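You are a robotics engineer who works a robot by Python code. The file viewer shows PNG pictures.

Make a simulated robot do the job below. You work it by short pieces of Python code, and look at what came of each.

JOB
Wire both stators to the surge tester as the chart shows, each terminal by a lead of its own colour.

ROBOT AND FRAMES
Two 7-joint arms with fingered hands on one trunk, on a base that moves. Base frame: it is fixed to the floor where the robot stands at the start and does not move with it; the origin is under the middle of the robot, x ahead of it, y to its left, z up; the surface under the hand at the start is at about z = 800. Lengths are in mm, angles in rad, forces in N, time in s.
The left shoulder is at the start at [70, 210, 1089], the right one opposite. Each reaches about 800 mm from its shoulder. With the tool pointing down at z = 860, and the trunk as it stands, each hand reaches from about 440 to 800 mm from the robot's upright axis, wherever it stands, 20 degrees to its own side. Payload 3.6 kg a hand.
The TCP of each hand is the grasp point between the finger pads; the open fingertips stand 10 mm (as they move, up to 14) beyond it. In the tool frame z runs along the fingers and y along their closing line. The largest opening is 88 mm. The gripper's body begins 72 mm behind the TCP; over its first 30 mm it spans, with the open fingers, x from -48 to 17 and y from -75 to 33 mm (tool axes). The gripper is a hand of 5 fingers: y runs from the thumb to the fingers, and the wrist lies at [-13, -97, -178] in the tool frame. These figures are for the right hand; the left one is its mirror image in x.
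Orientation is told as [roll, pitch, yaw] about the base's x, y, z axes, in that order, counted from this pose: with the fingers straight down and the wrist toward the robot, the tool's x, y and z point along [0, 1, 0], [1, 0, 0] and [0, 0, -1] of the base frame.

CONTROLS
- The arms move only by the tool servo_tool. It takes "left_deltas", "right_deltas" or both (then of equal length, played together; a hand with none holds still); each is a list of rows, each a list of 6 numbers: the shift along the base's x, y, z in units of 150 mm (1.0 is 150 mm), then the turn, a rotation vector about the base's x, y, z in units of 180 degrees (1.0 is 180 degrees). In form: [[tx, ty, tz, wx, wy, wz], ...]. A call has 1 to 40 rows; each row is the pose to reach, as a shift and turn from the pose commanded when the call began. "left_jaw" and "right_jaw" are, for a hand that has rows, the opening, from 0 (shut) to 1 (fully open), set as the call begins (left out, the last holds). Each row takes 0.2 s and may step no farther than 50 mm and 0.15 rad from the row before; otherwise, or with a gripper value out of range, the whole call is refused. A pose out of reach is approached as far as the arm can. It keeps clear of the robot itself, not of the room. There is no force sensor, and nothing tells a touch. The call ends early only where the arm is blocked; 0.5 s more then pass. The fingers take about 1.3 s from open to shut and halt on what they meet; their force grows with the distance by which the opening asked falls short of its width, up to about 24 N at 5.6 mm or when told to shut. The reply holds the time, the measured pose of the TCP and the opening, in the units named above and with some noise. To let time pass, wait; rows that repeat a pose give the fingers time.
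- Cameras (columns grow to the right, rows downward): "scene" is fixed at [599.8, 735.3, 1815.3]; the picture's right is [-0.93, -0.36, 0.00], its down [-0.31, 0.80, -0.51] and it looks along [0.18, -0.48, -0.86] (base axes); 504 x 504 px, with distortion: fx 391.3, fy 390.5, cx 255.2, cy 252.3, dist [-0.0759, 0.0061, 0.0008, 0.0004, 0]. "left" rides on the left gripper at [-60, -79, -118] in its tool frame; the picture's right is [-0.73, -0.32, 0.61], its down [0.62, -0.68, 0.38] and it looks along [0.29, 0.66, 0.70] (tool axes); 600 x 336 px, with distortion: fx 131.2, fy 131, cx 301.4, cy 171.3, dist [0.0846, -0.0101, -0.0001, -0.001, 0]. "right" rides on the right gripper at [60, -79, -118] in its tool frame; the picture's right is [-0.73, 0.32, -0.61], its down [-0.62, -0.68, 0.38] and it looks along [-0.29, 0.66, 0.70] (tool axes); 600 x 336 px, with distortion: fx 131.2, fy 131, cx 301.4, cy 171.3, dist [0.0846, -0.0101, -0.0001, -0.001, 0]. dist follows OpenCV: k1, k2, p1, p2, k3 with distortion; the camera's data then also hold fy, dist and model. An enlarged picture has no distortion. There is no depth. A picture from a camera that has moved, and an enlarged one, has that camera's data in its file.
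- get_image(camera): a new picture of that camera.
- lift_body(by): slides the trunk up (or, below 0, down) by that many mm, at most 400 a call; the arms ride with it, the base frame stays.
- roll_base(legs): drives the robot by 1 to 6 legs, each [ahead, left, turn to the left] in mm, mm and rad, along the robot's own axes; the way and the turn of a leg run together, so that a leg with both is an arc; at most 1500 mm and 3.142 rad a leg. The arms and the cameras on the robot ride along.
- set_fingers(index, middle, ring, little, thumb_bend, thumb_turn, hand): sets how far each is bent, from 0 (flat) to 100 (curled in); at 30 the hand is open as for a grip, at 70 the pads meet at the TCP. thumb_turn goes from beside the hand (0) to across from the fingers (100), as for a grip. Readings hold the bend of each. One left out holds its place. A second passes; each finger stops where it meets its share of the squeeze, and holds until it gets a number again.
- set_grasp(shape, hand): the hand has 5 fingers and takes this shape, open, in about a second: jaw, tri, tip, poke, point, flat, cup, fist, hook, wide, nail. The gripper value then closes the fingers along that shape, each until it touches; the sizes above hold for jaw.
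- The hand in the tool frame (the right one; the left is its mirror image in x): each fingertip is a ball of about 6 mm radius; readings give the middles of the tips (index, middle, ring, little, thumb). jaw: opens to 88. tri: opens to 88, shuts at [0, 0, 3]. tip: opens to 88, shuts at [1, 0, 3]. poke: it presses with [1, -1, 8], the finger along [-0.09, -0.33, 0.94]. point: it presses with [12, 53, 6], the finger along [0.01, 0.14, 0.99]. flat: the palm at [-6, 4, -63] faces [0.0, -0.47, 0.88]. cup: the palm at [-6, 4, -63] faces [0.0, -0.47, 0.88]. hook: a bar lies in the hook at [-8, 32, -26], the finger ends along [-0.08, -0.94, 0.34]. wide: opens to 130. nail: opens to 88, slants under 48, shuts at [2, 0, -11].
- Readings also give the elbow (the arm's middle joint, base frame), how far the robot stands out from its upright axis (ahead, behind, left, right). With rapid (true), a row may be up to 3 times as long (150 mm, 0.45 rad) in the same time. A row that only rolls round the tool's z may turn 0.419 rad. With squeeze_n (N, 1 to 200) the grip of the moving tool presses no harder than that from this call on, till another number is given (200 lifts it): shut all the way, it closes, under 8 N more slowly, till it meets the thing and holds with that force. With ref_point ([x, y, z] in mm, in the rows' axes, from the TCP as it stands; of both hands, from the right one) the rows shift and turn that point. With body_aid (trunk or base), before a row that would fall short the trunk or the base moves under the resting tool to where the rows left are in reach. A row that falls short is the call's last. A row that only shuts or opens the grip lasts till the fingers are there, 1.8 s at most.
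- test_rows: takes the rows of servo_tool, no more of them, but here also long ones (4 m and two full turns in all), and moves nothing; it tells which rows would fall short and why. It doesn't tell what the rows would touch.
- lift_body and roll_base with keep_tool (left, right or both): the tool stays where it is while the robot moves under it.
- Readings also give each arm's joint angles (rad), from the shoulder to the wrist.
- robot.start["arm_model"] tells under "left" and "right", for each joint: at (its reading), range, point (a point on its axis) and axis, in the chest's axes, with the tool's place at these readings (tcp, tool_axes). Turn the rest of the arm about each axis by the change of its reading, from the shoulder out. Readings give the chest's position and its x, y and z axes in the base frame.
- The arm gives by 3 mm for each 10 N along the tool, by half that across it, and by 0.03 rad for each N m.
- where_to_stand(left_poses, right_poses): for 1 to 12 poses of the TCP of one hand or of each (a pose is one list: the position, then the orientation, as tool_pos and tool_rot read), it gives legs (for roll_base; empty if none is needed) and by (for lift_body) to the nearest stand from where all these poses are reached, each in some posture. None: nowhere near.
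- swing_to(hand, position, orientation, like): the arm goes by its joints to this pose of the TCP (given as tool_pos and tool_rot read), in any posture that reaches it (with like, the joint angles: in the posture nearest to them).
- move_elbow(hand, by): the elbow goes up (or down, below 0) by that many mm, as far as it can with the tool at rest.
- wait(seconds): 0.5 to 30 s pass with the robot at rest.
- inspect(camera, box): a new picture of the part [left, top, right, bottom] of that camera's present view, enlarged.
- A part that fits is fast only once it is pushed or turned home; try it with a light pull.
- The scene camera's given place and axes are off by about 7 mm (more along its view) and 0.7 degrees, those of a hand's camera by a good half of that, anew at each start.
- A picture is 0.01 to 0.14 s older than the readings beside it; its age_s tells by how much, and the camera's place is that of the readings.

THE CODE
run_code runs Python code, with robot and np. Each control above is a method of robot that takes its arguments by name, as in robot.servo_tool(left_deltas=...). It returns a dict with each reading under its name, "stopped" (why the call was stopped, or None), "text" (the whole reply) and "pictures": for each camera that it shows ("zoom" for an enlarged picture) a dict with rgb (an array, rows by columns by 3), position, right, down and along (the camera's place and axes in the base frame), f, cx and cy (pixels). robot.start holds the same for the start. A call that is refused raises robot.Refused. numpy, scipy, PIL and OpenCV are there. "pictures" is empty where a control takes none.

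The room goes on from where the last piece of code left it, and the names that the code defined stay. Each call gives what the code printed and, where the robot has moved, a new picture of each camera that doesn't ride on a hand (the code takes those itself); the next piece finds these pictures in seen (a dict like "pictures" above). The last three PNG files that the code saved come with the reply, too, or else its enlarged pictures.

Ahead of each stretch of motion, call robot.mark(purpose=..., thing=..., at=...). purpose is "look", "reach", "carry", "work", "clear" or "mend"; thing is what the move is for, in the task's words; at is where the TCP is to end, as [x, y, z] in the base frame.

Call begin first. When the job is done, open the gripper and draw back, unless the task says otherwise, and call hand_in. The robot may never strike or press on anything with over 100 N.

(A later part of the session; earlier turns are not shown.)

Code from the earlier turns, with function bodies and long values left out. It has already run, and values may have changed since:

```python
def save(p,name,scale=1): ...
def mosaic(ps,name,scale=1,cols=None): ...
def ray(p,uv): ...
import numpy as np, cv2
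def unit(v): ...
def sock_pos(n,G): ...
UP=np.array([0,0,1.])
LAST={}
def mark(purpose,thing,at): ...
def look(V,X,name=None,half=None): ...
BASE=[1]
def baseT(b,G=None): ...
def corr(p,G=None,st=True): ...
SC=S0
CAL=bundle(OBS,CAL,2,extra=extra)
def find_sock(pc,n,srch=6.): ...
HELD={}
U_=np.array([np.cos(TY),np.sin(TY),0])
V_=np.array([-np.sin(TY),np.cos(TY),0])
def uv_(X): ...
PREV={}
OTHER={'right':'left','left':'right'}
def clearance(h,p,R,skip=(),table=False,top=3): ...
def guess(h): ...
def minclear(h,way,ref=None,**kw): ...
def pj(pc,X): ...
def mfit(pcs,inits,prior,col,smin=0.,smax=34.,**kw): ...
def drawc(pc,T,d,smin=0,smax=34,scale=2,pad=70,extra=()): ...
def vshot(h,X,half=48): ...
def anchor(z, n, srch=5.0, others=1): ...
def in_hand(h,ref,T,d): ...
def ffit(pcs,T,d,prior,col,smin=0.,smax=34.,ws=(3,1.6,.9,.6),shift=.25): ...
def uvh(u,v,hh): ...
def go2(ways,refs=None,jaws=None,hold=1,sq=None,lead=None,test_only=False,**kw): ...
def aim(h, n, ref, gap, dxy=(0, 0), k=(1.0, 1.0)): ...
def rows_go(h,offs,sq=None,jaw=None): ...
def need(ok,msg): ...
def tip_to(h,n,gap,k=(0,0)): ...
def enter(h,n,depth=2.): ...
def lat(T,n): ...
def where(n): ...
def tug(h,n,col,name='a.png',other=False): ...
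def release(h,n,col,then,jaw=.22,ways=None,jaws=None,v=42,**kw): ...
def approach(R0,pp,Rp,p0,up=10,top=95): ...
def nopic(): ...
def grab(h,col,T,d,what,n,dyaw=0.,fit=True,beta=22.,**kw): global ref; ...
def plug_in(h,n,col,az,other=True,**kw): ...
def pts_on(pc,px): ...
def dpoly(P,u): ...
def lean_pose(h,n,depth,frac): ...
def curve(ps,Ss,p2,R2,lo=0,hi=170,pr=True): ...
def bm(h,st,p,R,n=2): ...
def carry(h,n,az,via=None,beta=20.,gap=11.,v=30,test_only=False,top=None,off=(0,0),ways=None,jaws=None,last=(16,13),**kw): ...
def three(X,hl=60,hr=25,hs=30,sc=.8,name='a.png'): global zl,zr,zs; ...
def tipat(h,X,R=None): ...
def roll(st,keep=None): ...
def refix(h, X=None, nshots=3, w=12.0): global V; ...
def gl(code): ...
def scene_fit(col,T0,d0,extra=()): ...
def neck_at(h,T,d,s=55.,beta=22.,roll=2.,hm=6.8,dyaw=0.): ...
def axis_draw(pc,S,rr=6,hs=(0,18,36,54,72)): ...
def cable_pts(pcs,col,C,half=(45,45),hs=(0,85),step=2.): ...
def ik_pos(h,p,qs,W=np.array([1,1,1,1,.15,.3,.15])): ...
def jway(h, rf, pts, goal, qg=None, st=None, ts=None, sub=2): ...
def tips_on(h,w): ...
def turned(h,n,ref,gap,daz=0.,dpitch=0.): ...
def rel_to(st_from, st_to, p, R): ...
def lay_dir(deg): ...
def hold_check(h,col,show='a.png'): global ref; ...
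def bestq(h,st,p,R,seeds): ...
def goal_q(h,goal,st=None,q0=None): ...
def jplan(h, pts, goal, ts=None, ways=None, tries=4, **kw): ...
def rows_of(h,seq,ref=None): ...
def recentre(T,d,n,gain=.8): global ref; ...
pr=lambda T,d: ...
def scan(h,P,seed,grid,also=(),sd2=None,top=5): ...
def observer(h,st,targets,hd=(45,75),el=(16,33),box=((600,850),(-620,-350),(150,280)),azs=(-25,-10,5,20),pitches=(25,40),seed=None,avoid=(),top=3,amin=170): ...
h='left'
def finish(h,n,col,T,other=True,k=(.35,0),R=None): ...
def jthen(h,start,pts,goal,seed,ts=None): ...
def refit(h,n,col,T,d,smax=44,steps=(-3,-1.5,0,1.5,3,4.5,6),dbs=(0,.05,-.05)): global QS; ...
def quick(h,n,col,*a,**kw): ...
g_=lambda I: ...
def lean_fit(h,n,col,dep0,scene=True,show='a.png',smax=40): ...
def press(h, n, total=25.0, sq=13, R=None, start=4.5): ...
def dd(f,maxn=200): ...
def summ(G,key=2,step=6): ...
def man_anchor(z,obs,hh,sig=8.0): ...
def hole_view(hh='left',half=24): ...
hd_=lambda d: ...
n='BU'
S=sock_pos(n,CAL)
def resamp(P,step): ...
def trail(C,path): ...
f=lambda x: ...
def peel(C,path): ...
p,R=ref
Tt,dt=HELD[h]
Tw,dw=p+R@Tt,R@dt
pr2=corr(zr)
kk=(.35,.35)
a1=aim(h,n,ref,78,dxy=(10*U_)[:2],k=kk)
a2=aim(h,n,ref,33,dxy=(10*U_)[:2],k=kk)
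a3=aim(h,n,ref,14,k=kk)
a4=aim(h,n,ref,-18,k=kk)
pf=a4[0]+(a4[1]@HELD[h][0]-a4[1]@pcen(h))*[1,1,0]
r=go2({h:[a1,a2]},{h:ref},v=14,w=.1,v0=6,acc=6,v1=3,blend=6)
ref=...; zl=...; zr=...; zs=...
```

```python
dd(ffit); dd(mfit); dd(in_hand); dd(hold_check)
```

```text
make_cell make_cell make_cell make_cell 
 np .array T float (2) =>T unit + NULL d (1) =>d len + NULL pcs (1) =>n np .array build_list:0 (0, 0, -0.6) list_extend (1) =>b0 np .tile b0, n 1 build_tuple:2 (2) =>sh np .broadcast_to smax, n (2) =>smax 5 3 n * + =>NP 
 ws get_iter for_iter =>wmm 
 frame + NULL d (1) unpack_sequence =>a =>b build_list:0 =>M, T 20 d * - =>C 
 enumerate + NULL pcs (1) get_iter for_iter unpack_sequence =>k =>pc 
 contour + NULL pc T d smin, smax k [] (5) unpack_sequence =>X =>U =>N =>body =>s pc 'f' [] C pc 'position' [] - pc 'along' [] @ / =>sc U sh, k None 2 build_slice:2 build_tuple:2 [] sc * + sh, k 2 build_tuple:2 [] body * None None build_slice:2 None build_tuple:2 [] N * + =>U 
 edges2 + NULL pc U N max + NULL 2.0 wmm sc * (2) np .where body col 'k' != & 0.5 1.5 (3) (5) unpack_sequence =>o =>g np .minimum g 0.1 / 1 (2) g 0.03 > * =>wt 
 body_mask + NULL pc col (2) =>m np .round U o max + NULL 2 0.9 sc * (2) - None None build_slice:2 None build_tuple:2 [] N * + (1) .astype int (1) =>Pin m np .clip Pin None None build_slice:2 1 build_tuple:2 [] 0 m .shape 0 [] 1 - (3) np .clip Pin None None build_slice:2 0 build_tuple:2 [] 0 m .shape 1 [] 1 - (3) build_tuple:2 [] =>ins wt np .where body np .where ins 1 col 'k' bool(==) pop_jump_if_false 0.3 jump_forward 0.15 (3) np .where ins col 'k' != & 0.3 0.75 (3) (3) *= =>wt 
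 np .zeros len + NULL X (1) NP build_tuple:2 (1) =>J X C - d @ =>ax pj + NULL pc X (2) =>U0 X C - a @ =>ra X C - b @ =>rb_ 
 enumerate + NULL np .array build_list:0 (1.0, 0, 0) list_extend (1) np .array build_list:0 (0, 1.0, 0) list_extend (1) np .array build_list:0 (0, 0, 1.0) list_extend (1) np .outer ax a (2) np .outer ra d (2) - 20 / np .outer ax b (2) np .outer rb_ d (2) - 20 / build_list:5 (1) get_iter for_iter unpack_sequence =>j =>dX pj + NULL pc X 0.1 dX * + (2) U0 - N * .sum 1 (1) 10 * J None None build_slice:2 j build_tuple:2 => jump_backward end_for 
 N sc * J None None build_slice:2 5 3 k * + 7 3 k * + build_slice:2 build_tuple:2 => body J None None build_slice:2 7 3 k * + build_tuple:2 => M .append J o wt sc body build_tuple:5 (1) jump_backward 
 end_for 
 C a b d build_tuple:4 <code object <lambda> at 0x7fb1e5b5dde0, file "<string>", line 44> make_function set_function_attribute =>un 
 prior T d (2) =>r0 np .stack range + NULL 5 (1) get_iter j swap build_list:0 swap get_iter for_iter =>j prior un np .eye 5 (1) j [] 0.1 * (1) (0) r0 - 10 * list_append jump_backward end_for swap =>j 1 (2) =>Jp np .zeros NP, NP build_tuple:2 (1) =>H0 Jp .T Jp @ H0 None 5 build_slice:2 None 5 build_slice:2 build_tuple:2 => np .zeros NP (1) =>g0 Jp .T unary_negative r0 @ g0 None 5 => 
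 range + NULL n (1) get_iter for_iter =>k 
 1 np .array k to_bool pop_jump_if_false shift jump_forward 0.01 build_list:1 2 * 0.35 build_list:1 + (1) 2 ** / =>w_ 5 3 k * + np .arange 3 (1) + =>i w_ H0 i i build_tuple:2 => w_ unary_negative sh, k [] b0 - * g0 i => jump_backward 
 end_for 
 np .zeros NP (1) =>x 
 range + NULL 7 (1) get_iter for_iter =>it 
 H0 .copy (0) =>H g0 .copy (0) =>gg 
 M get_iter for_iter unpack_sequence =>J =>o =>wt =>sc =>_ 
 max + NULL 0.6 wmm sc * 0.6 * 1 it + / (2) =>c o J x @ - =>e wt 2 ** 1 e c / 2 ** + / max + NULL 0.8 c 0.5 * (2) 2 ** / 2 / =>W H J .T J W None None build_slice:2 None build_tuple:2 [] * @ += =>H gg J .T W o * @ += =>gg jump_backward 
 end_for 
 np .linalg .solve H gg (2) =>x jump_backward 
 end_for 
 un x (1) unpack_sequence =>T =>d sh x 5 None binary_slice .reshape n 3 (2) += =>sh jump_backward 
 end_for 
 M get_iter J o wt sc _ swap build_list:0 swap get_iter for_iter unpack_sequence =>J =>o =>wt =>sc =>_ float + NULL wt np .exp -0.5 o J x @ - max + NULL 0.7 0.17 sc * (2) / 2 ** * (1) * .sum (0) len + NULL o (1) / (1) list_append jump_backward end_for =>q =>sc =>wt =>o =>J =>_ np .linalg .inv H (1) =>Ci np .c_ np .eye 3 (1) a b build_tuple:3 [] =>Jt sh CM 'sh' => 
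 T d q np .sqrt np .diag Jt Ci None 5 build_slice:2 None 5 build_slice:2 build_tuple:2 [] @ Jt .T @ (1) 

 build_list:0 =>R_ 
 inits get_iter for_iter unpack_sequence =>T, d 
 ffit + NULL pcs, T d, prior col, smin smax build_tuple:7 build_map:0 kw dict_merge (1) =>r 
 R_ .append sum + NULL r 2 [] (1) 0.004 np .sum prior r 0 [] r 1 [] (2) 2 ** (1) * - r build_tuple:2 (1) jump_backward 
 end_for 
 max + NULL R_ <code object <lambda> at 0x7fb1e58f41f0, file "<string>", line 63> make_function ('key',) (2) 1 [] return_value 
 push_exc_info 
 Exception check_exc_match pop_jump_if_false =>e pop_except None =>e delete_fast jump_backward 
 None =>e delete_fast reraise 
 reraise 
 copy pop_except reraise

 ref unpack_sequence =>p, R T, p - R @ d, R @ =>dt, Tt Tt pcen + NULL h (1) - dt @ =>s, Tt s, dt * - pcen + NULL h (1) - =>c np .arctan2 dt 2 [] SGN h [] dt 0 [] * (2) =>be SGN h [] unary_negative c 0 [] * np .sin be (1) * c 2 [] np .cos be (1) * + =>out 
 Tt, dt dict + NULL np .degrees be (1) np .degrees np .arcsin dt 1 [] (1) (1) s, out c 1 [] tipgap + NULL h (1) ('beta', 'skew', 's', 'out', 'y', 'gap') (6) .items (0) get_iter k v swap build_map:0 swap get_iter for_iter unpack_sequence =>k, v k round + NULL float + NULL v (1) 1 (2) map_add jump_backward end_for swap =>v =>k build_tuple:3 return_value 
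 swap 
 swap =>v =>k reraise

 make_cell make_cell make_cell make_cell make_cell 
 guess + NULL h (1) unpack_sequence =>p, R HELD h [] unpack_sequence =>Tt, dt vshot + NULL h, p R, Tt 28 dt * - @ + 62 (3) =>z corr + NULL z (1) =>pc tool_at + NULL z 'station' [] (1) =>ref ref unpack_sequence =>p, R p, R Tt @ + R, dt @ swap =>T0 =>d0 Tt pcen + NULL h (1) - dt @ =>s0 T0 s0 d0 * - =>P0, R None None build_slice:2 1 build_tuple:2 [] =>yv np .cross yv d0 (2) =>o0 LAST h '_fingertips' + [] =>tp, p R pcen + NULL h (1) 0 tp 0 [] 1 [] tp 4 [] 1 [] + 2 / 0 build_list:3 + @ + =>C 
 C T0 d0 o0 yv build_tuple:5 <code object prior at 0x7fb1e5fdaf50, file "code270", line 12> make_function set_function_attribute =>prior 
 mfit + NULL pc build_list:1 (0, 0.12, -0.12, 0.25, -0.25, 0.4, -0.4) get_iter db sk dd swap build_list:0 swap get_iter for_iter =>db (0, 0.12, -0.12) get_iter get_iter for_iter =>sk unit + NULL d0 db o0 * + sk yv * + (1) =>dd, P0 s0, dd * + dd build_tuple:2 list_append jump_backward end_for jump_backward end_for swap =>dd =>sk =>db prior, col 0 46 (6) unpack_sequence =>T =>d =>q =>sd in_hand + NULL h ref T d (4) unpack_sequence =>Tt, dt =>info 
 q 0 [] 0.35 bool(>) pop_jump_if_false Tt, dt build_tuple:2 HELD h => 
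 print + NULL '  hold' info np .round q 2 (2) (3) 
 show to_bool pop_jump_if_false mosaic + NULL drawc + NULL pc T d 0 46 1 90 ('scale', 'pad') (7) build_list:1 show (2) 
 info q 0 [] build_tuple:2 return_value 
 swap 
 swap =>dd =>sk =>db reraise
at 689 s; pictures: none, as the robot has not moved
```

```python
def scene_anchor(pc,n):
    S=sock_pos(n,CAL)
    f=find_sock(pc,n,3.0)
    if not f or f[1]<.5: return pc,None
    o,dv=ray(pc,f[0]); t=(np.eye(3)-np.outer(dv,dv))@(S-o); pc=dict(pc); pc['position']=pc['position']+t
    CM['scene_t']=t
    return pc,t.round(2)
def rs_fit(h,n,col,smax=(36,26),show='a.png',sd_d=.035,upd_=True):
    global ref
    S=sock_pos(n,CAL); p,R=guess(h); Tt,dt=HELD[h]; T0,d0=p+R@Tt,R@dt
    zr=vshot(OTHER[h],(T0-18*d0+S)/2,36); pr,g1=anchor(zr,n)
    if g1: PREV[OTHER[h]]=CAL['st:'+zr['station']].copy()
    ps,g2=scene_anchor(corr(look(SC,(T0-18*d0+S)/2,half=16)),n)
    if g2 is None and 'scene_t' in CM: ps=dict(ps); ps['position']=ps['position']+CM['scene_t']
    pri=lambda T,d: np.r_[(T-50*d-(T0-50*d0))/4.0,(d-d0)/sd_d]
    inits=[(T0+o,d0) for o in (np.zeros(3),2*U_,-2*U_,2*V_,-2*V_,2*UP,-2*UP,2*(U_+V_),-2*(U_+V_),2*(U_-V_),-2*(U_-V_))]
    smin=max(0,S[2]-T0[2])
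    T,d,q,sd=mfit([pr,ps],inits,pri,col,smin,np.array(smax),shift=.15)
    e=(T-50*d)-(T0-50*d0)
    print('  t',LAST['time_s'],'tip-socket',np.array([(T-S)@U_,(T-S)@V_,(T-S)[2]]).round(2),'top leans',np.degrees([-d@U_,-d@V_]).round(1),'q',np.round(q,2),'sd',sd.round(2),'pinch moved',e.round(1),g1,g2)
    if upd_ and min(q)>.3:
        PREV[h][:3]+=baseT(BASE[0])[0].T@e; ref=guess(h); Tt,dt,info=in_hand(h,ref,T,d); HELD[h]=(Tt,dt); print('  ',info)
    CM['rs']=(pr,ps)
    if show: mosaic([drawc(pr,T,d,smin,smax[0],scale=2,pad=60),drawc(ps,T,d,smin,smax[1],scale=2,pad=60)],show)
    return T,d,q
T,d,q=rs_fit(h,n,'r',upd_=False)
```

```text
t 688.9 tip-socket [14.92 -3.36 31.93] top leans [ 7.6 -5.7] q [0.48 0.2 ] sd [0.14 0.23 0.11] pinch moved [ 0.8  1.6 -0.8] [('BU', 0.0)] [ 0.17 -0.11  0.12]
at 689 s; pictures: a.png
```

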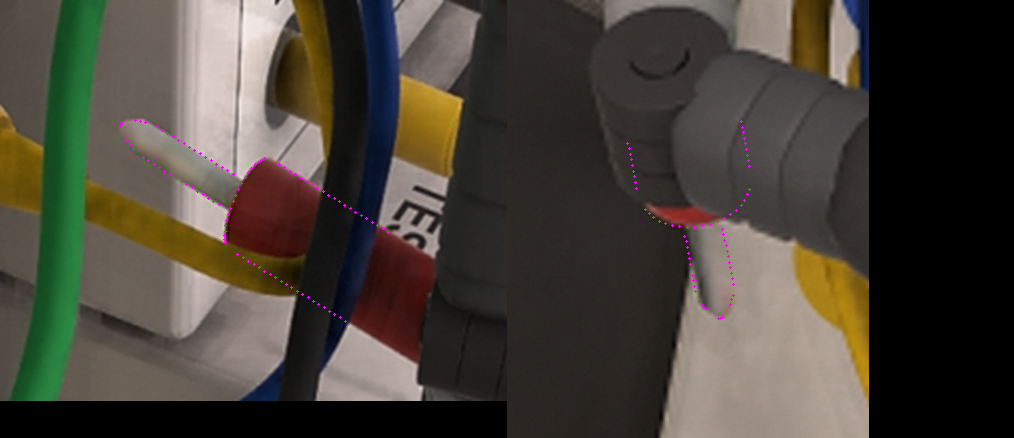

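```python
T,d,q=rs_fit(h,n,'r',smax=(30,19),show=None)
a3=aim(h,n,ref,9,k=(0,.2)); am=(0.5*(ref[0]+a3[0])+[0,0,3],a3[1])
r=go2({h:[am,a3]},{h:ref},v=8,w=.08,v0=4,acc=4,v1=2,blend=6)
T,d,q=rs_fit(h,n,'r',smax=(30,19))
three(S+[0,0,30],60,30,26,name='b.png')
```

```text
t 688.9 tip-socket [14.89 -3.34 31.94] top leans [ 7.7 -5.8] q [0.52 0.28] sd [0.15 0.23 0.11] pinch moved [ 0.9  1.6 -0.8] [('BU', 0.0)] [ 0.17 -0.11  0.13]
6 rows left t 690.5 off [-1.8 -0.4 -0.7] q [ 1.37  1.18 -2.14  1.72  1.84  0.75 -1.76] gap 12.3 
  t 690.5 tip-socket [ 1.1  -7.11  7.4 ] top leans [ 6.2 -2. ] q [0.64 0.12] sd [0.14 0.23 0.21] pinch moved [ 0.1 -3.4 -0. ] [('BU', 0.0)] [ 0.17 -0.09  0.12]
at 691 s; pictures: scene, a.png, b.png
```

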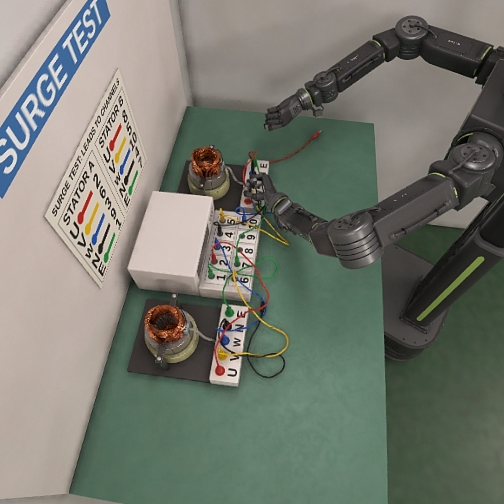

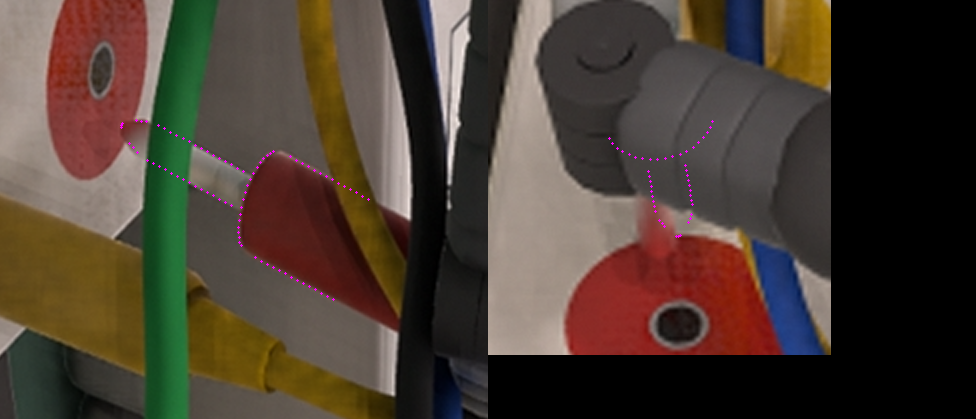

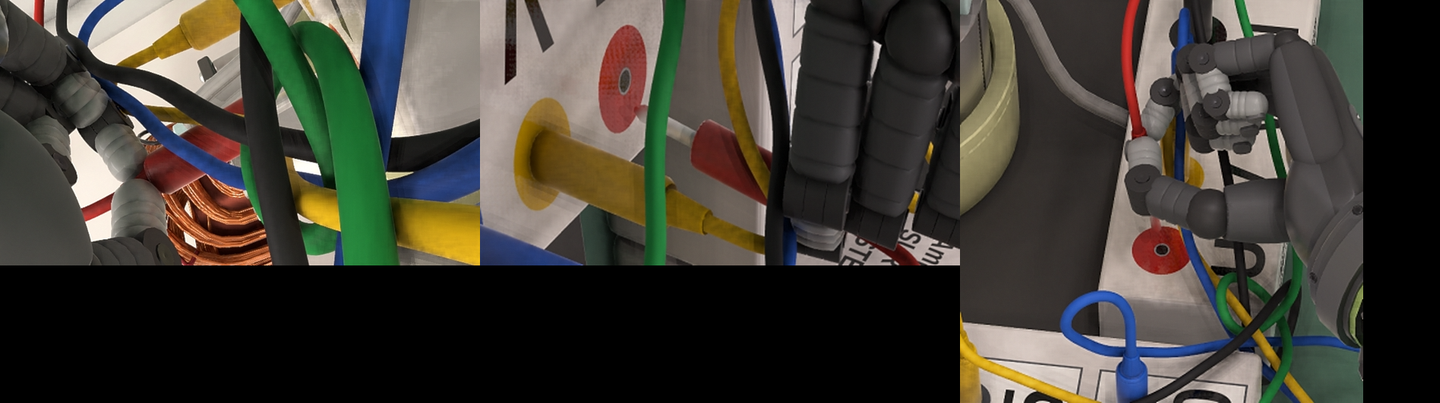

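```python
def crop_at(pc,X,hw=45,sc=6):
    u=np.round(pj(pc,X[None])[0]).astype(int); x0,y0=u-hw
    B=cv2.copyMakeBorder(pc['rgb'],200,200,200,200,cv2.BORDER_CONSTANT)
    I=cv2.resize(B[y0+200:y0+200+2*hw,x0+200:x0+200+2*hw],None,fx=sc,fy=sc,interpolation=cv2.INTER_CUBIC)
    return I,(lambda x,y:np.array([x0+(x+.5)/sc-.5,y0+(y+.5)/sc-.5]))
def pair(X,hw=(50,45),sc=(5,5.5)):
    pr,ps=CM['rs']; I1,f1=crop_at(pr,X,hw[0],sc[0]); I2,f2=crop_at(ps,X,hw[1],sc[1]); CM['pf']=(f1,f2,I1.shape[1]); mosaic([I1,I2],'a.png')
def tip_px(a,b):
    f1,f2,W=CM['pf']; pr,ps=CM['rs']; rs=[ray(pr,f1(*a)),ray(ps,f2(b[0]-W,b[1]))]
    A=sum(np.eye(3)-np.outer(d,d) for o,d in rs); B=sum((np.eye(3)-np.outer(d,d))@o for o,d in rs); X=np.linalg.solve(A,B)
    S=sock_pos(n,CAL); print('  tip-socket',np.array([(X-S)@U_,(X-S)@V_,(X-S)[2]]).round(2),'miss',[round(float(np.linalg.norm(np.cross(X-o,d))),2) for o,d in rs]); return X
pair(S+[0,0,6],hw=(50,50),sc=(5,5))
```

```text
at 691 s; pictures: a.png
```

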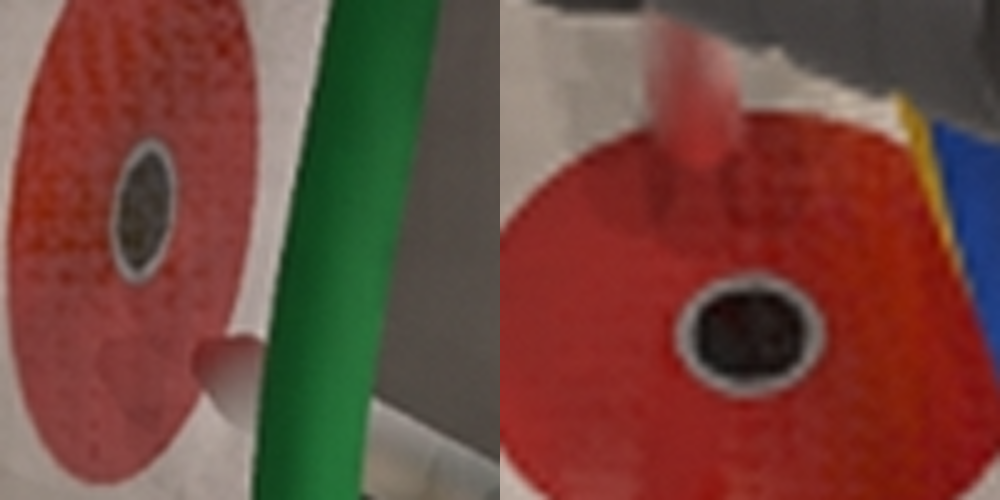

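```python
X=tip_px((193,352),(707,169))
def tip_fit(X,col,smax=34,show='b.png',sd_d=.04):
    global ref
    S=sock_pos(n,CAL); p,R=guess(h); Tt,dt=HELD[h]; T0,d0=p+R@Tt,R@dt; s0=(Tt-pcen(h))@dt; P0=T0-s0*d0
    pr=CM['rs'][0]
    pri=lambda T,d: np.r_[(T-X)/.25,(T-s0*d-P0)/1.8]
    T,d,q,sd=mfit([pr],[(X,unit(X-P0)),(X,d0)],pri,col,max(0,S[2]-X[2]),smax)
    e=(T-s0*d)-P0
    PREV[h][:3]+=baseT(BASE[0])[0].T@e; ref=guess(h); Tt,dt,info=in_hand(h,ref,T,d); HELD[h]=(Tt,dt)
    print('  tip-socket',np.array([(T-S)@U_,(T-S)@V_,(T-S)[2]]).round(2),'top leans',np.degrees([-d@U_,-d@V_]).round(1),'q',np.round(q,2),'pinch moved',e.round(1),info)
    if show: mosaic([drawc(pr,T,d,0,smax,scale=2,pad=60)],show)
    return T,d
T,d=tip_fit(X,'r')
```

```text
tip-socket [ 2.6  -4.78  5.27] miss [0.14, 0.14]
  tip-socket [ 2.78 -4.79  5.63] top leans [7.6 0.3] q [0.63] pinch moved [ 1.5  2.1 -1.9] {'beta': 0.9, 'skew': -5.6, 's': 55.7, 'out': 2.3, 'y': -3.7, 'gap': 12.3}
at 691 s; pictures: b.png
```

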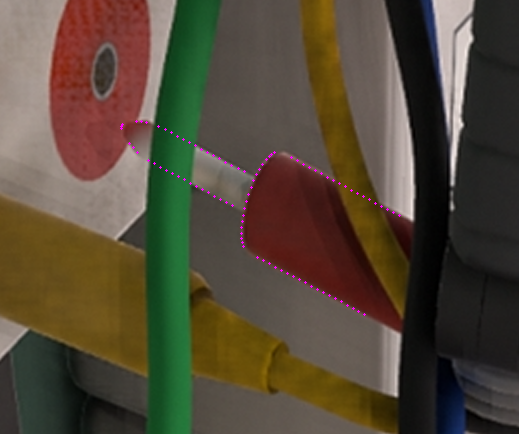

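```python
tip_to(h,n,2.2,k=(0,0))
T,d,q=rs_fit(h,n,'r',smax=(30,19),show=None,upd_=False)
pair(S+[0,0,3],hw=(50,50),sc=(5,5))
```

```text
3 rows left t 691.7 off [ 1.7  0.  -1.8] q [ 1.36  1.19 -2.15  1.72  1.83  0.76 -1.75] gap 12.6 
  t 691.7 tip-socket [ 2.27 -1.54  1.09] top leans [6.8 0.4] q [0.64 0.09] sd [0.18 0.36 0.24] pinch moved [ 0.1 -1.   0.7] [('BU', 0.0)] [ 0.13 -0.1   0.11]
at 692 s; pictures: scene, a.png
```

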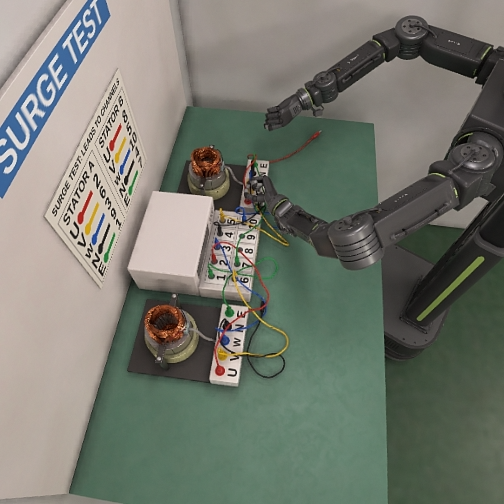

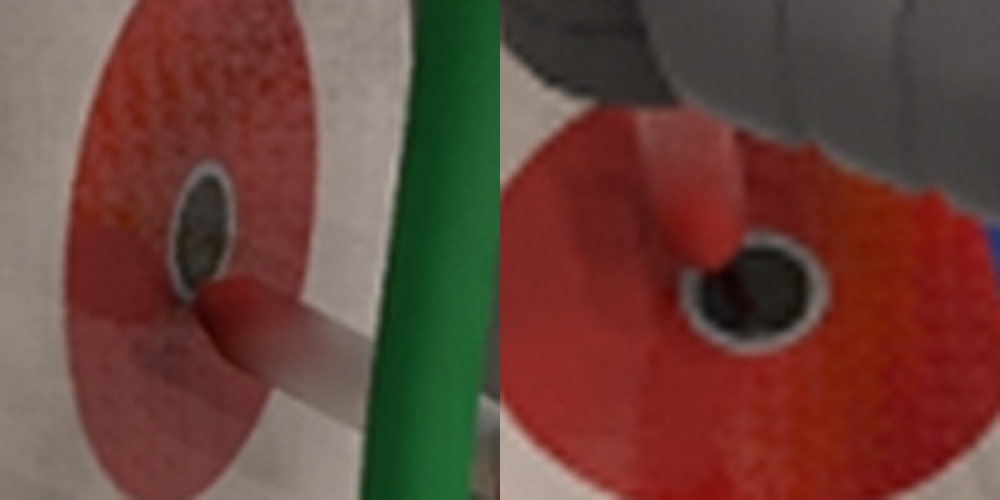

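```python
X=tip_px((193,297),(710,274)); T,d=tip_fit(X,'r',show=None)
mark('work','red plug into '+where(n),ref[0]-[0,0,20])
enter(h,n,2.6)
T,d,q=rs_fit(h,n,'r',smax=(30,19),show='b.png',upd_=False)
pair(S+[0,0,3],hw=(50,50),sc=(5,5))
```

```text
tip-socket [ 2.28 -0.98  0.15] miss [0.34, 0.34]
  tip-socket [ 2.52 -1.04  0.4 ] top leans [8.1 2.1] q [0.65] pinch moved [ 1.1  1.4 -0.1] {'beta': 0.6, 'skew': -3.7, 's': 55.6, 'out': 2.3, 'y': -3.7, 'gap': 12.6}
4 rows left t 692.7 off [-2.2 -0.3  2.5] q [ 1.35  1.2  -2.15  1.72  1.82  0.77 -1.75] gap 12.7 
  t 692.7 tip-socket [-0.19 -5.9   1.48] top leans [5.  4.5] q [0.61 0.16] sd [0.16 0.26 0.23] pinch moved [ 0.3 -4.1  1.8] [('BU', 0.0)] [ 0.14 -0.08  0.1 ]
at 693 s; pictures: scene, b.png, a.png
```

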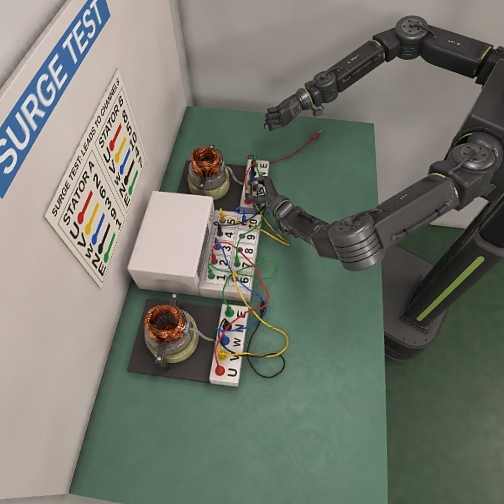

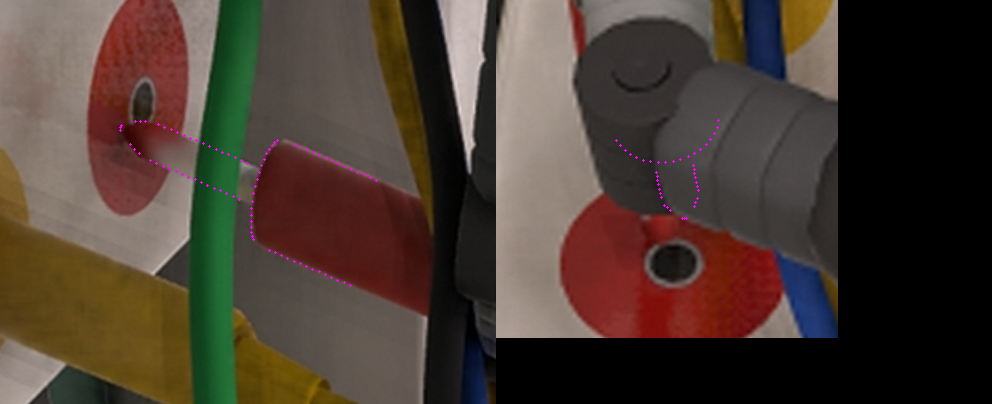

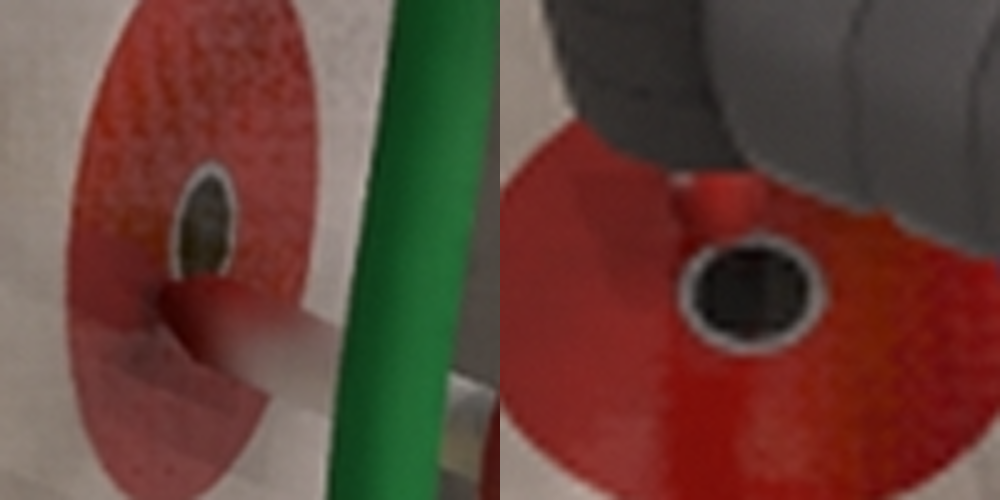

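```python
X=tip_px((158,297),(716,238))
e=S-X; e[2]=0
m=rows_go(h,[[0,0,3.2],[e[0],e[1],4.2]])
T,d,q=rs_fit(h,n,'r',smax=(30,19),show='b.png',upd_=False)
pair(S+[0,0,3],hw=(50,50),sc=(5,5))
```

```text
tip-socket [ 1.94 -3.17 -0.45] miss [0.08, 0.08]
  t 693.7 asked [-2.6  2.6  4.2] moved [-1.3  2.1  2.2] thumb [-1.5, -9.7, -11.2] gap 12.7 
  t 693.7 tip-socket [ 0.   -0.86  1.8 ] top leans [4.7 4.7] q [0.66 0.12] sd [0.15 0.29 0.2 ] pinch moved [ 0.2 -1.2 -0.1] [('BU', 0.0)] [ 0.16 -0.07  0.1 ]
at 694 s; pictures: scene, b.png, a.png
```

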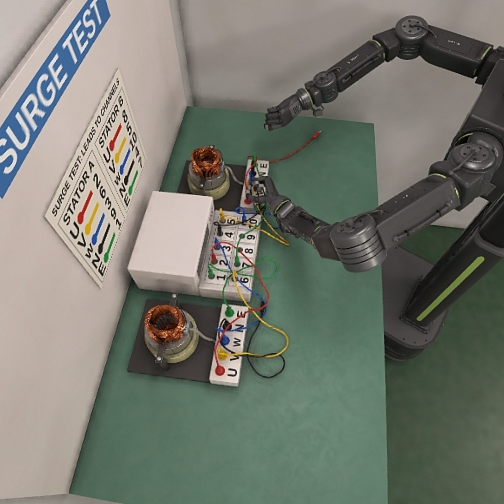

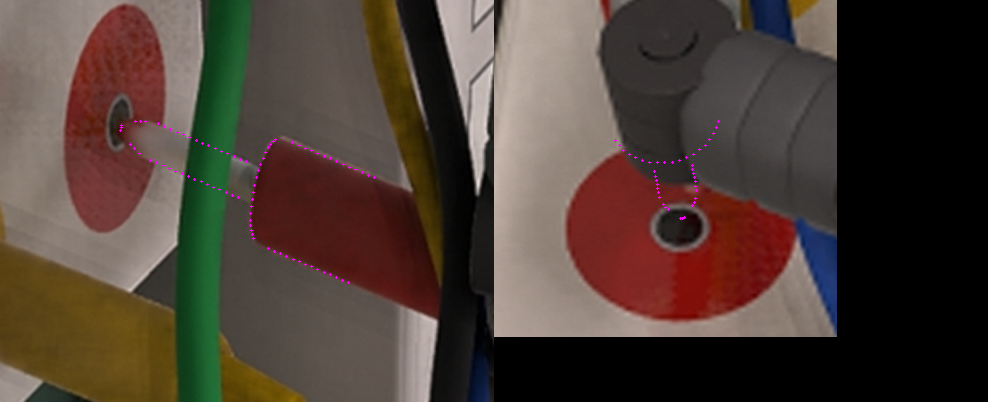

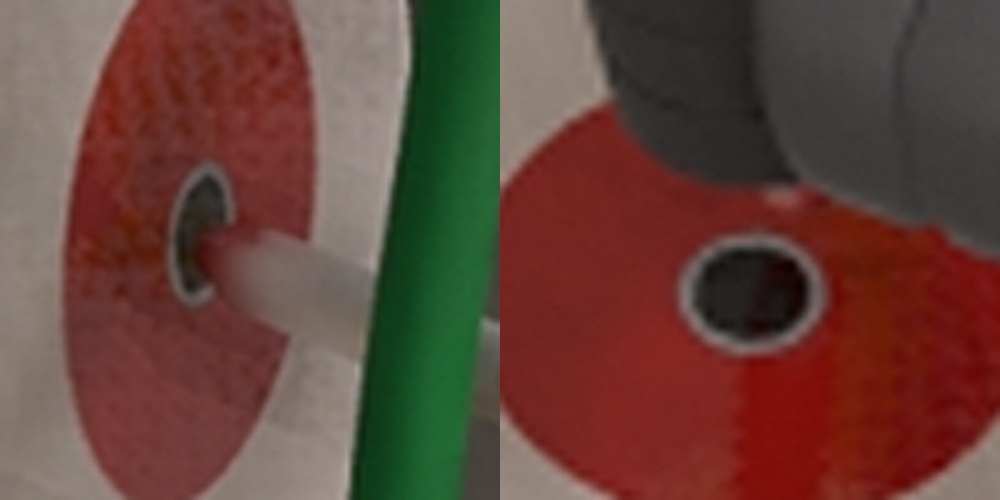

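```python
X=tip_px((200,248),(787,208))
zs=look(SC,S+[0,0,3],half=6); save(zs,'a.png',1.3)
zl=vshot(h,S+[0,0,10],50); mosaic([axis_draw(corr(zl),S)],'b.png',1.5)
```

```text
tip-socket [-1.19 -3.09  2.17] miss [0.15, 0.15]
at 694 s; pictures: a.png, b.png
```

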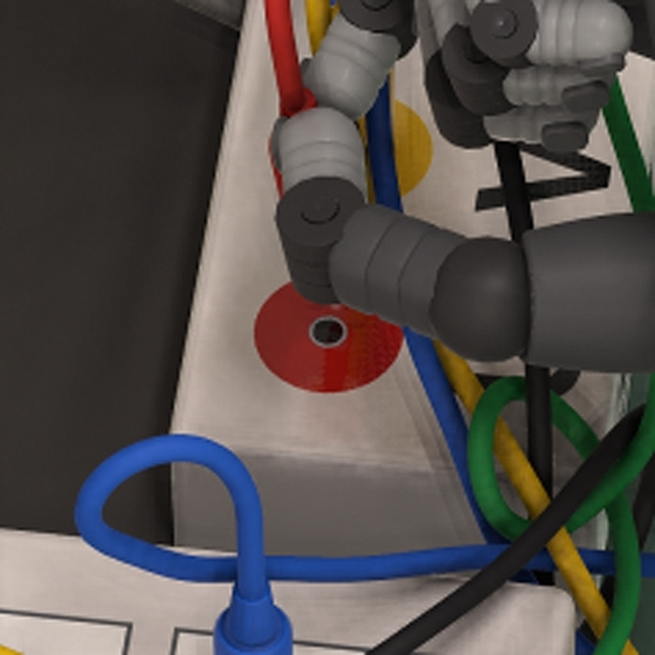

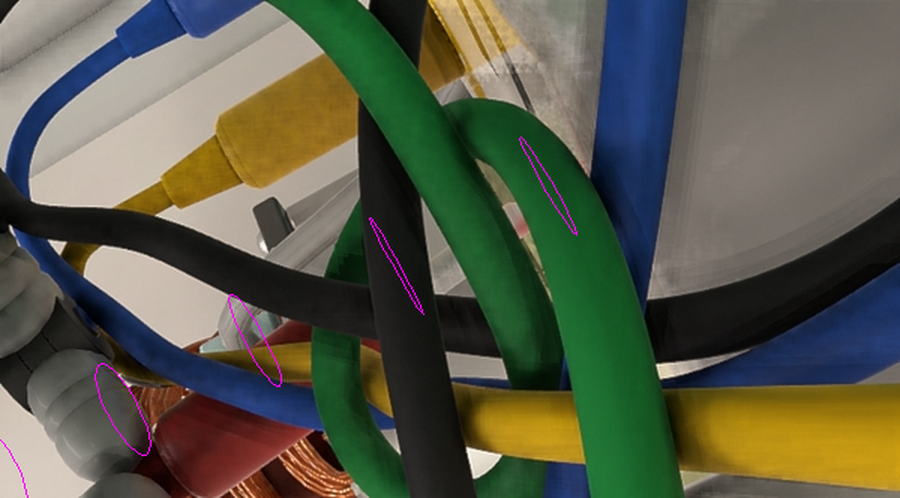

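```python
e=S-X; e[2]=0
m=rows_go(h,[[e[0],e[1],0.0]])
T,d,q=rs_fit(h,n,'r',smax=(30,19),show='b.png',upd_=False)
pair(S+[0,0,3],hw=(50,50),sc=(5,5))
```

```text
t 694.3 asked [0.4 3.3 0. ] moved [ 1.3  4.2 -0.9] thumb [-1.5, -9.7, -11.2] gap 12.7 
  t 694.3 tip-socket [1.63 2.1  1.15] top leans [5. 5.] q [0.64 0.17] sd [0.15 0.26 0.2 ] pinch moved [ 0.  -1.8  0.1] [('BU', 0.0)] [ 0.14 -0.08  0.1 ]
at 694 s; pictures: scene, b.png, a.png
```

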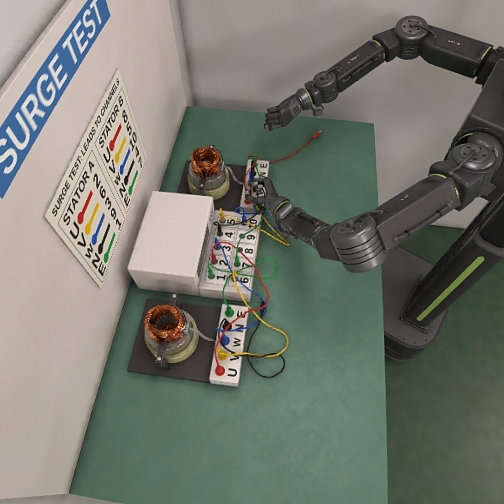

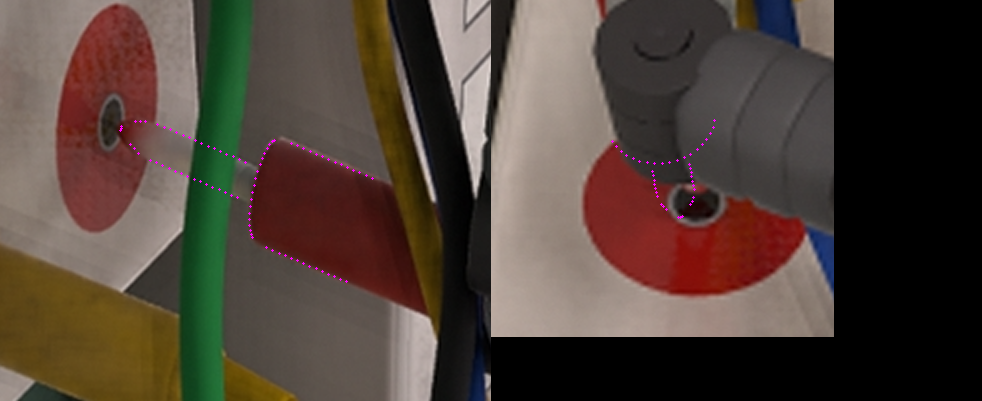

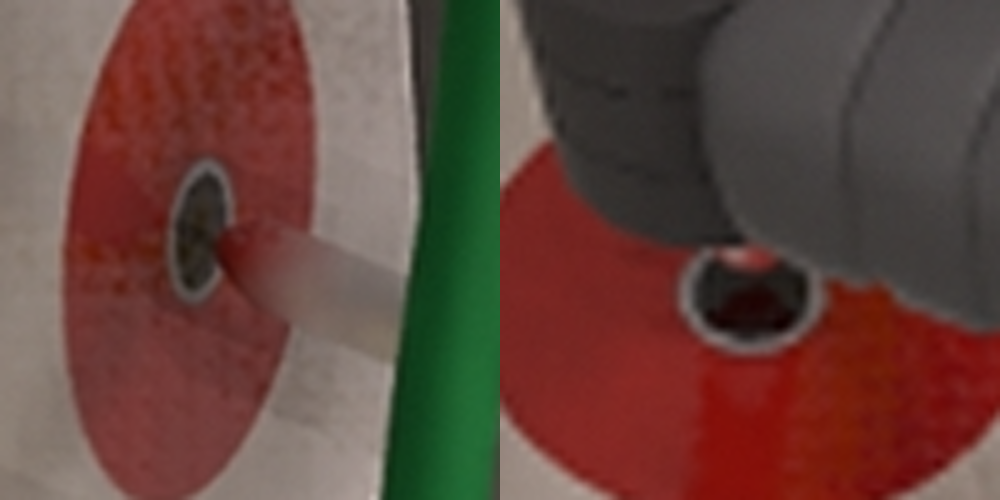

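```python
X=tip_px((214,250),(755,270)); e=(S-X)*[.7,.7,0]
m=rows_go(h,[[e[0],e[1],-2.2],[e[0],e[1],-4.8]])
T,d,q=rs_fit(h,n,'r',smax=(34,19),show='b.png',upd_=False)
pair(S+[0,0,3],hw=(50,50),sc=(5,5))
```

```text
tip-socket [ 0.11 -0.5   1.33] miss [0.2, 0.2]
  t 695.2 asked [-0.2  0.3 -4.8] moved [-2.5 -0.3 -4.1] thumb [-1.5, -9.7, -11.2] gap 12.7 
  t 695.2 tip-socket [ 1.12  2.08 -3.66] top leans [4.6 5.6] q [0.61 0.12] sd [0.17 0.37 0.25] pinch moved [ 1.6 -1.2 -0.6] [('BU', 0.0)] [ 0.13 -0.08  0.1 ]
at 695 s; pictures: scene, b.png, a.png
```

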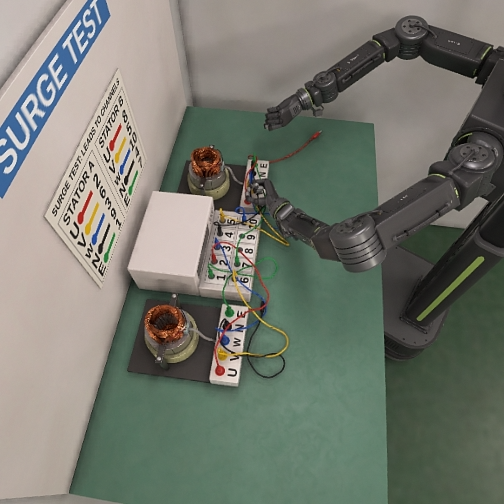

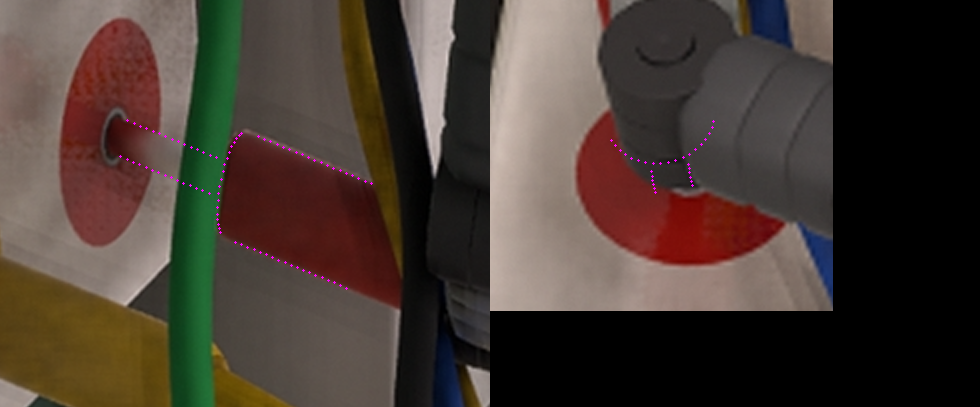

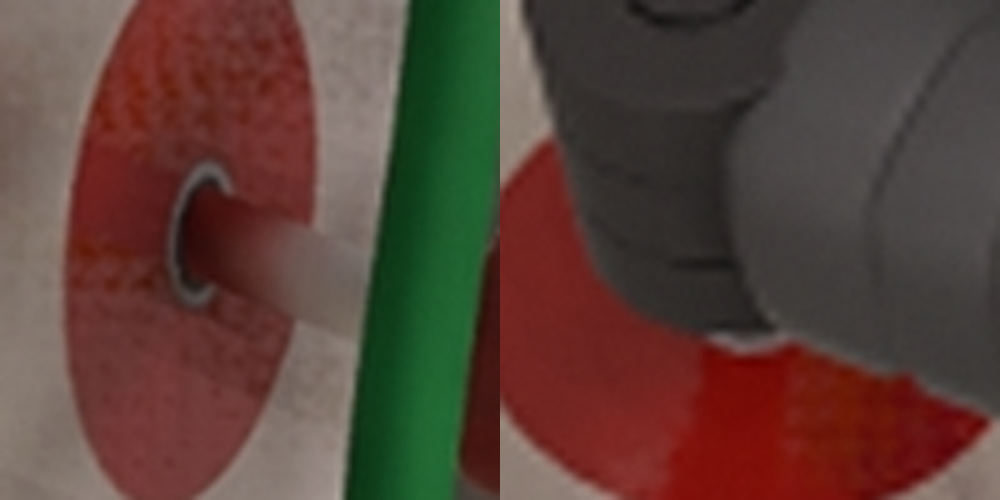

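```python
dd(lean_fit)
zs=look(SC,S+[0,0,45],half=10); ps=corr(zs); ps=dict(ps); ps['position']=ps['position']+CM['scene_t']
p,R=guess(h); tp=np.array(LAST['left_fingertips']); 
I=axis_draw(ps,S,rr=3,hs=(0,29,40,52,58))
for k in (0,4):
    u=pj(ps,(p+R@tp[k])[None])[0]; cv2.circle(I,tuple(np.round(u).astype(int)),int(6*ps['f']/np.linalg.norm(p-ps['position'])),(0,255,255),1)
mosaic([I],'b.png',1.7)
C=p+R@pcen(h); print('pinch',np.array([(C-S)@U_,(C-S)@V_,(C-S)[2]]).round(1), pcen(h), HELD[h])
print(lean_fit(h,n,'r',3.0))
```

```text
alse, False, False],
       ...,
       [False, False, False, ..., False, False, False],
       [False, False, False, ..., False, False, False],
       [False, False, False, ..., False, False, False]], shape=(332, 600))}), (array([ 0.91379258,  0.40536252, -0.02577513]), 0.13106412032681924, array([880.55476183,  48.95382284, 838.60216237]), array([-0.02014087, -0.01815923, -0.99963223]), {'position': array([ 598.96855088,  739.50718431, 1815.65938189]), 'right': array([-0.93477771, -0.3551603 ,  0.00719594]), 'down': array([-0.31100461,  0.80843583, -0.49970756]), 'along': array([ 0.17165883, -0.46935346, -0.86616429]), 'f': np.float64(5702.303738824827), 'cx': 357.2, 'cy': 1063.4, 'age_s': 0.1, 'rgb': array([[[ 53,  48,  46],
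        [ 53,  48,  45],
        [ 53,  48,  44],
        ...,
        [ 47,  43,  44],
        [ 49,  45,  45],
        [ 51,  46,  46]],

       [[ 54,  49,  46],
        [ 54,  49,  46],
        [ 53,  48,  45],
        ...,
        [ 47,  43,  43],
        [ 48,  45,  44],
        [ 50,  45,  46]],

       [[ 52,  48,  45],
        [ 52,  48,  45],
        [ 53,  48,  45],
        ...,
        [ 44,  41,  41],
        [ 46,  43,  42],
        [ 45,  42,  41]],

       ...,

       [[225, 214, 206],
        [225, 213, 206],
        [226, 213, 206],
        ...,
        [ 24,  51, 105],
        [ 26,  53, 106],
        [ 26,  53, 105]],

       [[223, 212, 204],
        [224, 212, 205],
        [226, 214, 206],
        ...,
        [ 26,  52, 104],
        [ 26,  52, 104],
        [ 25,  51, 101]],

       [[225, 213, 205],
        [225, 212, 205],
        [226, 213, 206],
        ...,
        [ 26,  51, 103],
        [ 26,  52, 102],
        [ 26,  53, 100]]], shape=(504, 504, 3), dtype=uint8), 'cam': 'scene', 'station': None, 'Rc': array([[-0.93477771, -0.31100461,  0.17165883],
       [-0.3551603 ,  0.80843583, -0.46935346],
       [ 0.00719594, -0.49970756, -0.86616429]]), 'feat': array([[[ 0.15057087, -0.02464581, -0.12592363,  2.4052417 ],
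        [ 0.1550169 , -0.02058601, -0.13442898,  2.4030888 ],
        [ 0.16165304, -0.01514673, -0.14650631,  2.3978436 ],
        ...,
        [ 0.0994606 , -0.05869961, -0.04076052,  2.3527148 ],
        [ 0.10071659, -0.04952288, -0.05119419,  2.369545  ],
        [ 0.10840082, -0.05532217, -0.05307722,  2.37847   ]],

       [[ 0.14863873, -0.01994991, -0.12868786,  2.405548  ],
        [ 0.15133953, -0.01890659, -0.13243437,  2.4038815 ],
        [ 0.15726423, -0.01831675, -0.13894892,  2.397817  ],
        ...,
        [ 0.09707117, -0.05090523, -0.04616594,  2.3442967 ],
        [ 0.09713793, -0.04196215, -0.0551753 ,  2.3616383 ],
        [ 0.10273886, -0.04928303, -0.05345631,  2.3688602 ]],

       [[ 0.1434865 , -0.01469564, -0.12879086,  2.3975558 ],
        [ 0.14576101, -0.01484346, -0.13091707,  2.3969533 ],
        [ 0.15239239, -0.01621294, -0.13617992,  2.3930511 ],
        ...,
        [ 0.08907652, -0.03964424, -0.04943275,  2.3324168 ],
        [ 0.08918905, -0.03323078, -0.05595875,  2.3541791 ],
        [ 0.09097576, -0.03496933, -0.05600595,  2.3593054 ]],

       ...,

       [[ 0.09270763, -0.01022625, -0.08248329,  3.237158  ],
        [ 0.09388161, -0.01251888, -0.08136368,  3.237258  ],
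        [ 0.09489536, -0.01467037, -0.08022785,  3.2375963 ],
        ...,
        [-1.2693362 , -0.02305126,  1.292388  ,  2.438655  ],
        [-1.2461395 , -0.02224159,  1.2683802 ,  2.4471724 ],
        [-1.239109  , -0.0192318 ,  1.2583408 ,  2.4486344 ]],

       [[ 0.09281063, -0.01104546, -0.08176422,  3.2353332 ],
        [ 0.09424686, -0.01302528, -0.08122349,  3.2362187 ],
        [ 0.09532928, -0.01401711, -0.08131313,  3.237949  ],
        ...,
        [-1.236278  , -0.02639294,  1.2626715 ,  2.4417424 ],
        [-1.2259073 , -0.02288055,  1.2487869 ,  2.4431674 ],
        [-1.2256861 , -0.01536751,  1.2410517 ,  2.4407694 ]],

       [[ 0.09487057, -0.01211929, -0.08275127,  3.2353833 ],
        [ 0.0960474 , -0.0141077 , -0.0819397 ,  3.236127  ],
        [ 0.09642982, -0.0151968 , -0.08123398,  3.238029  ],
        ...,
        [-1.2173367 , -0.0319252 ,  1.2492609 ,  2.442419  ],
        [-1.2138658 , -0.0209341 ,  1.2347994 ,  2.4417868 ],
        [-1.2155528 , -0.00801754,  1.2235689 ,  2.439687  ]]], shape=(504, 504, 4), dtype=float32), 'm_r': array([[False, False, False, ..., False, False, False],
       [False, False, False, ..., False, False, False],
       [False, False, False, ..., False, False, False],
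       ...,
       [False, False, False, ..., False, False, False],
       [False, False, False, ..., False, False, False],
       [False, False, False, ..., False, False, False]], shape=(504, 504))})], [{'position': array([749.4, 107.6, 849.7]), 'right': array([ 0.4639,  0.2816, -0.8399]), 'down': array([0.3782, 0.7945, 0.4752]), 'along': array([ 0.8011, -0.5381,  0.2621]), 'f': 908.5, 'cx': 140.6, 'cy': 147.3, 'age_s': 0.088, 'rgb': array([[[166, 161, 151],
        [174, 169, 160],
        [164, 159, 152],
        ...,
        [117, 110, 103],
        [118, 112, 105],
        [122, 116, 109]],

       [[165, 159, 150],
        [172, 168, 159],
        [123, 119, 113],
        ...,
        [112, 105,  98],
        [113, 107,  99],
        [116, 109, 102]],

       [[160, 155, 146],
        [168, 164, 156],
        [103, 100,  93],
        ...,
        [110, 104,  96],
        [112, 105,  98],
        [113, 106,  99]],

       ...,

       [[ 49,  50,  46],
        [ 50,  51,  46],
        [ 48,  49,  45],
        ...,
        [139, 136, 119],
        [140, 136, 119],
        [141, 137, 120]],

       [[ 50,  52,  47],
        [ 49,  50,  45],
        [ 49,  50,  45],
        ...,
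        [139, 137, 119],
        [138, 135, 118],
        [138, 134, 118]],

       [[ 50,  51,  46],
        [ 48,  49,  44],
        [ 50,  51,  45],
        ...,
        [141, 140, 121],
        [138, 136, 118],
        [133, 132, 114]]], shape=(332, 600, 3), dtype=uint8), 'cam': 'left', 'station': 'L619', 'tool': (array([882.3,  49.4, 899.3]), array([[ 0.13006746,  0.11965056,  0.98425921],
       [ 0.13411054, -0.98569238,  0.10210239],
       [ 0.98239341,  0.11871934, -0.14425291]])), 'R_': array([[ 0.46391905,  0.37816919,  0.80110372],
       [ 0.28157659,  0.79446136, -0.53809456],
       [-0.83993674,  0.47520438,  0.26208217]])}, {'position': array([ 772.3, -239.7,  989.2]), 'right': array([-0.257 ,  0.273 ,  0.9271]), 'down': array([ 0.6563, -0.6549,  0.3747]), 'along': array([ 0.7093,  0.7048, -0.0108]), 'f': 1691.3, 'cx': 751.2, 'cy': 1194.6, 'age_s': 0.088, 'rgb': array([[[198, 183, 174],
        [199, 184, 175],
        [200, 185, 175],
        ...,
        [ 38,  40,  39],
        [ 39,  41,  39],
        [ 38,  41,  40]],

       [[198, 183, 174],
        [199, 184, 174],
        [200, 185, 175],
        ...,
        [ 38,  40,  38],
        [ 38,  40,  39],
        [ 38,  40,  38]],

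       [[198, 182, 173],
        [199, 183, 174],
        [201, 185, 176],
        ...,
        [ 39,  39,  38],
        [ 38,  39,  38],
        [ 40,  41,  39]],

       ...,

       [[192, 179, 174],
        [195, 181, 175],
        [197, 182, 176],
        ...,
        [173, 160, 156],
        [172, 160, 155],
        [172, 160, 155]],

       [[192, 179, 175],
        [193, 179, 175],
        [196, 182, 176],
        ...,
        [171, 158, 153],
        [171, 158, 153],
        [170, 158, 152]],

       [[193, 180, 177],
        [191, 177, 174],
        [193, 179, 174],
        ...,
        [169, 156, 151],
        [169, 156, 151],
        [170, 156, 151]]], shape=(332, 600, 3), dtype=uint8), 'cam': 'right', 'station': 'R620', 'tool': (array([ 896.9, -151.5,  997.2]), array([[-0.42893652, -0.06311357,  0.90112715],
       [ 0.00817048,  0.99724443,  0.07373463],
       [-0.90329768,  0.03899011, -0.42723889]])), 'R_': array([[-0.25700252,  0.65632072,  0.70936084],
       [ 0.27292574, -0.65484473,  0.7047623 ],
       [ 0.92707131,  0.37472854, -0.01083008]])}])
at 695 s; pictures: b.png, a.png
```

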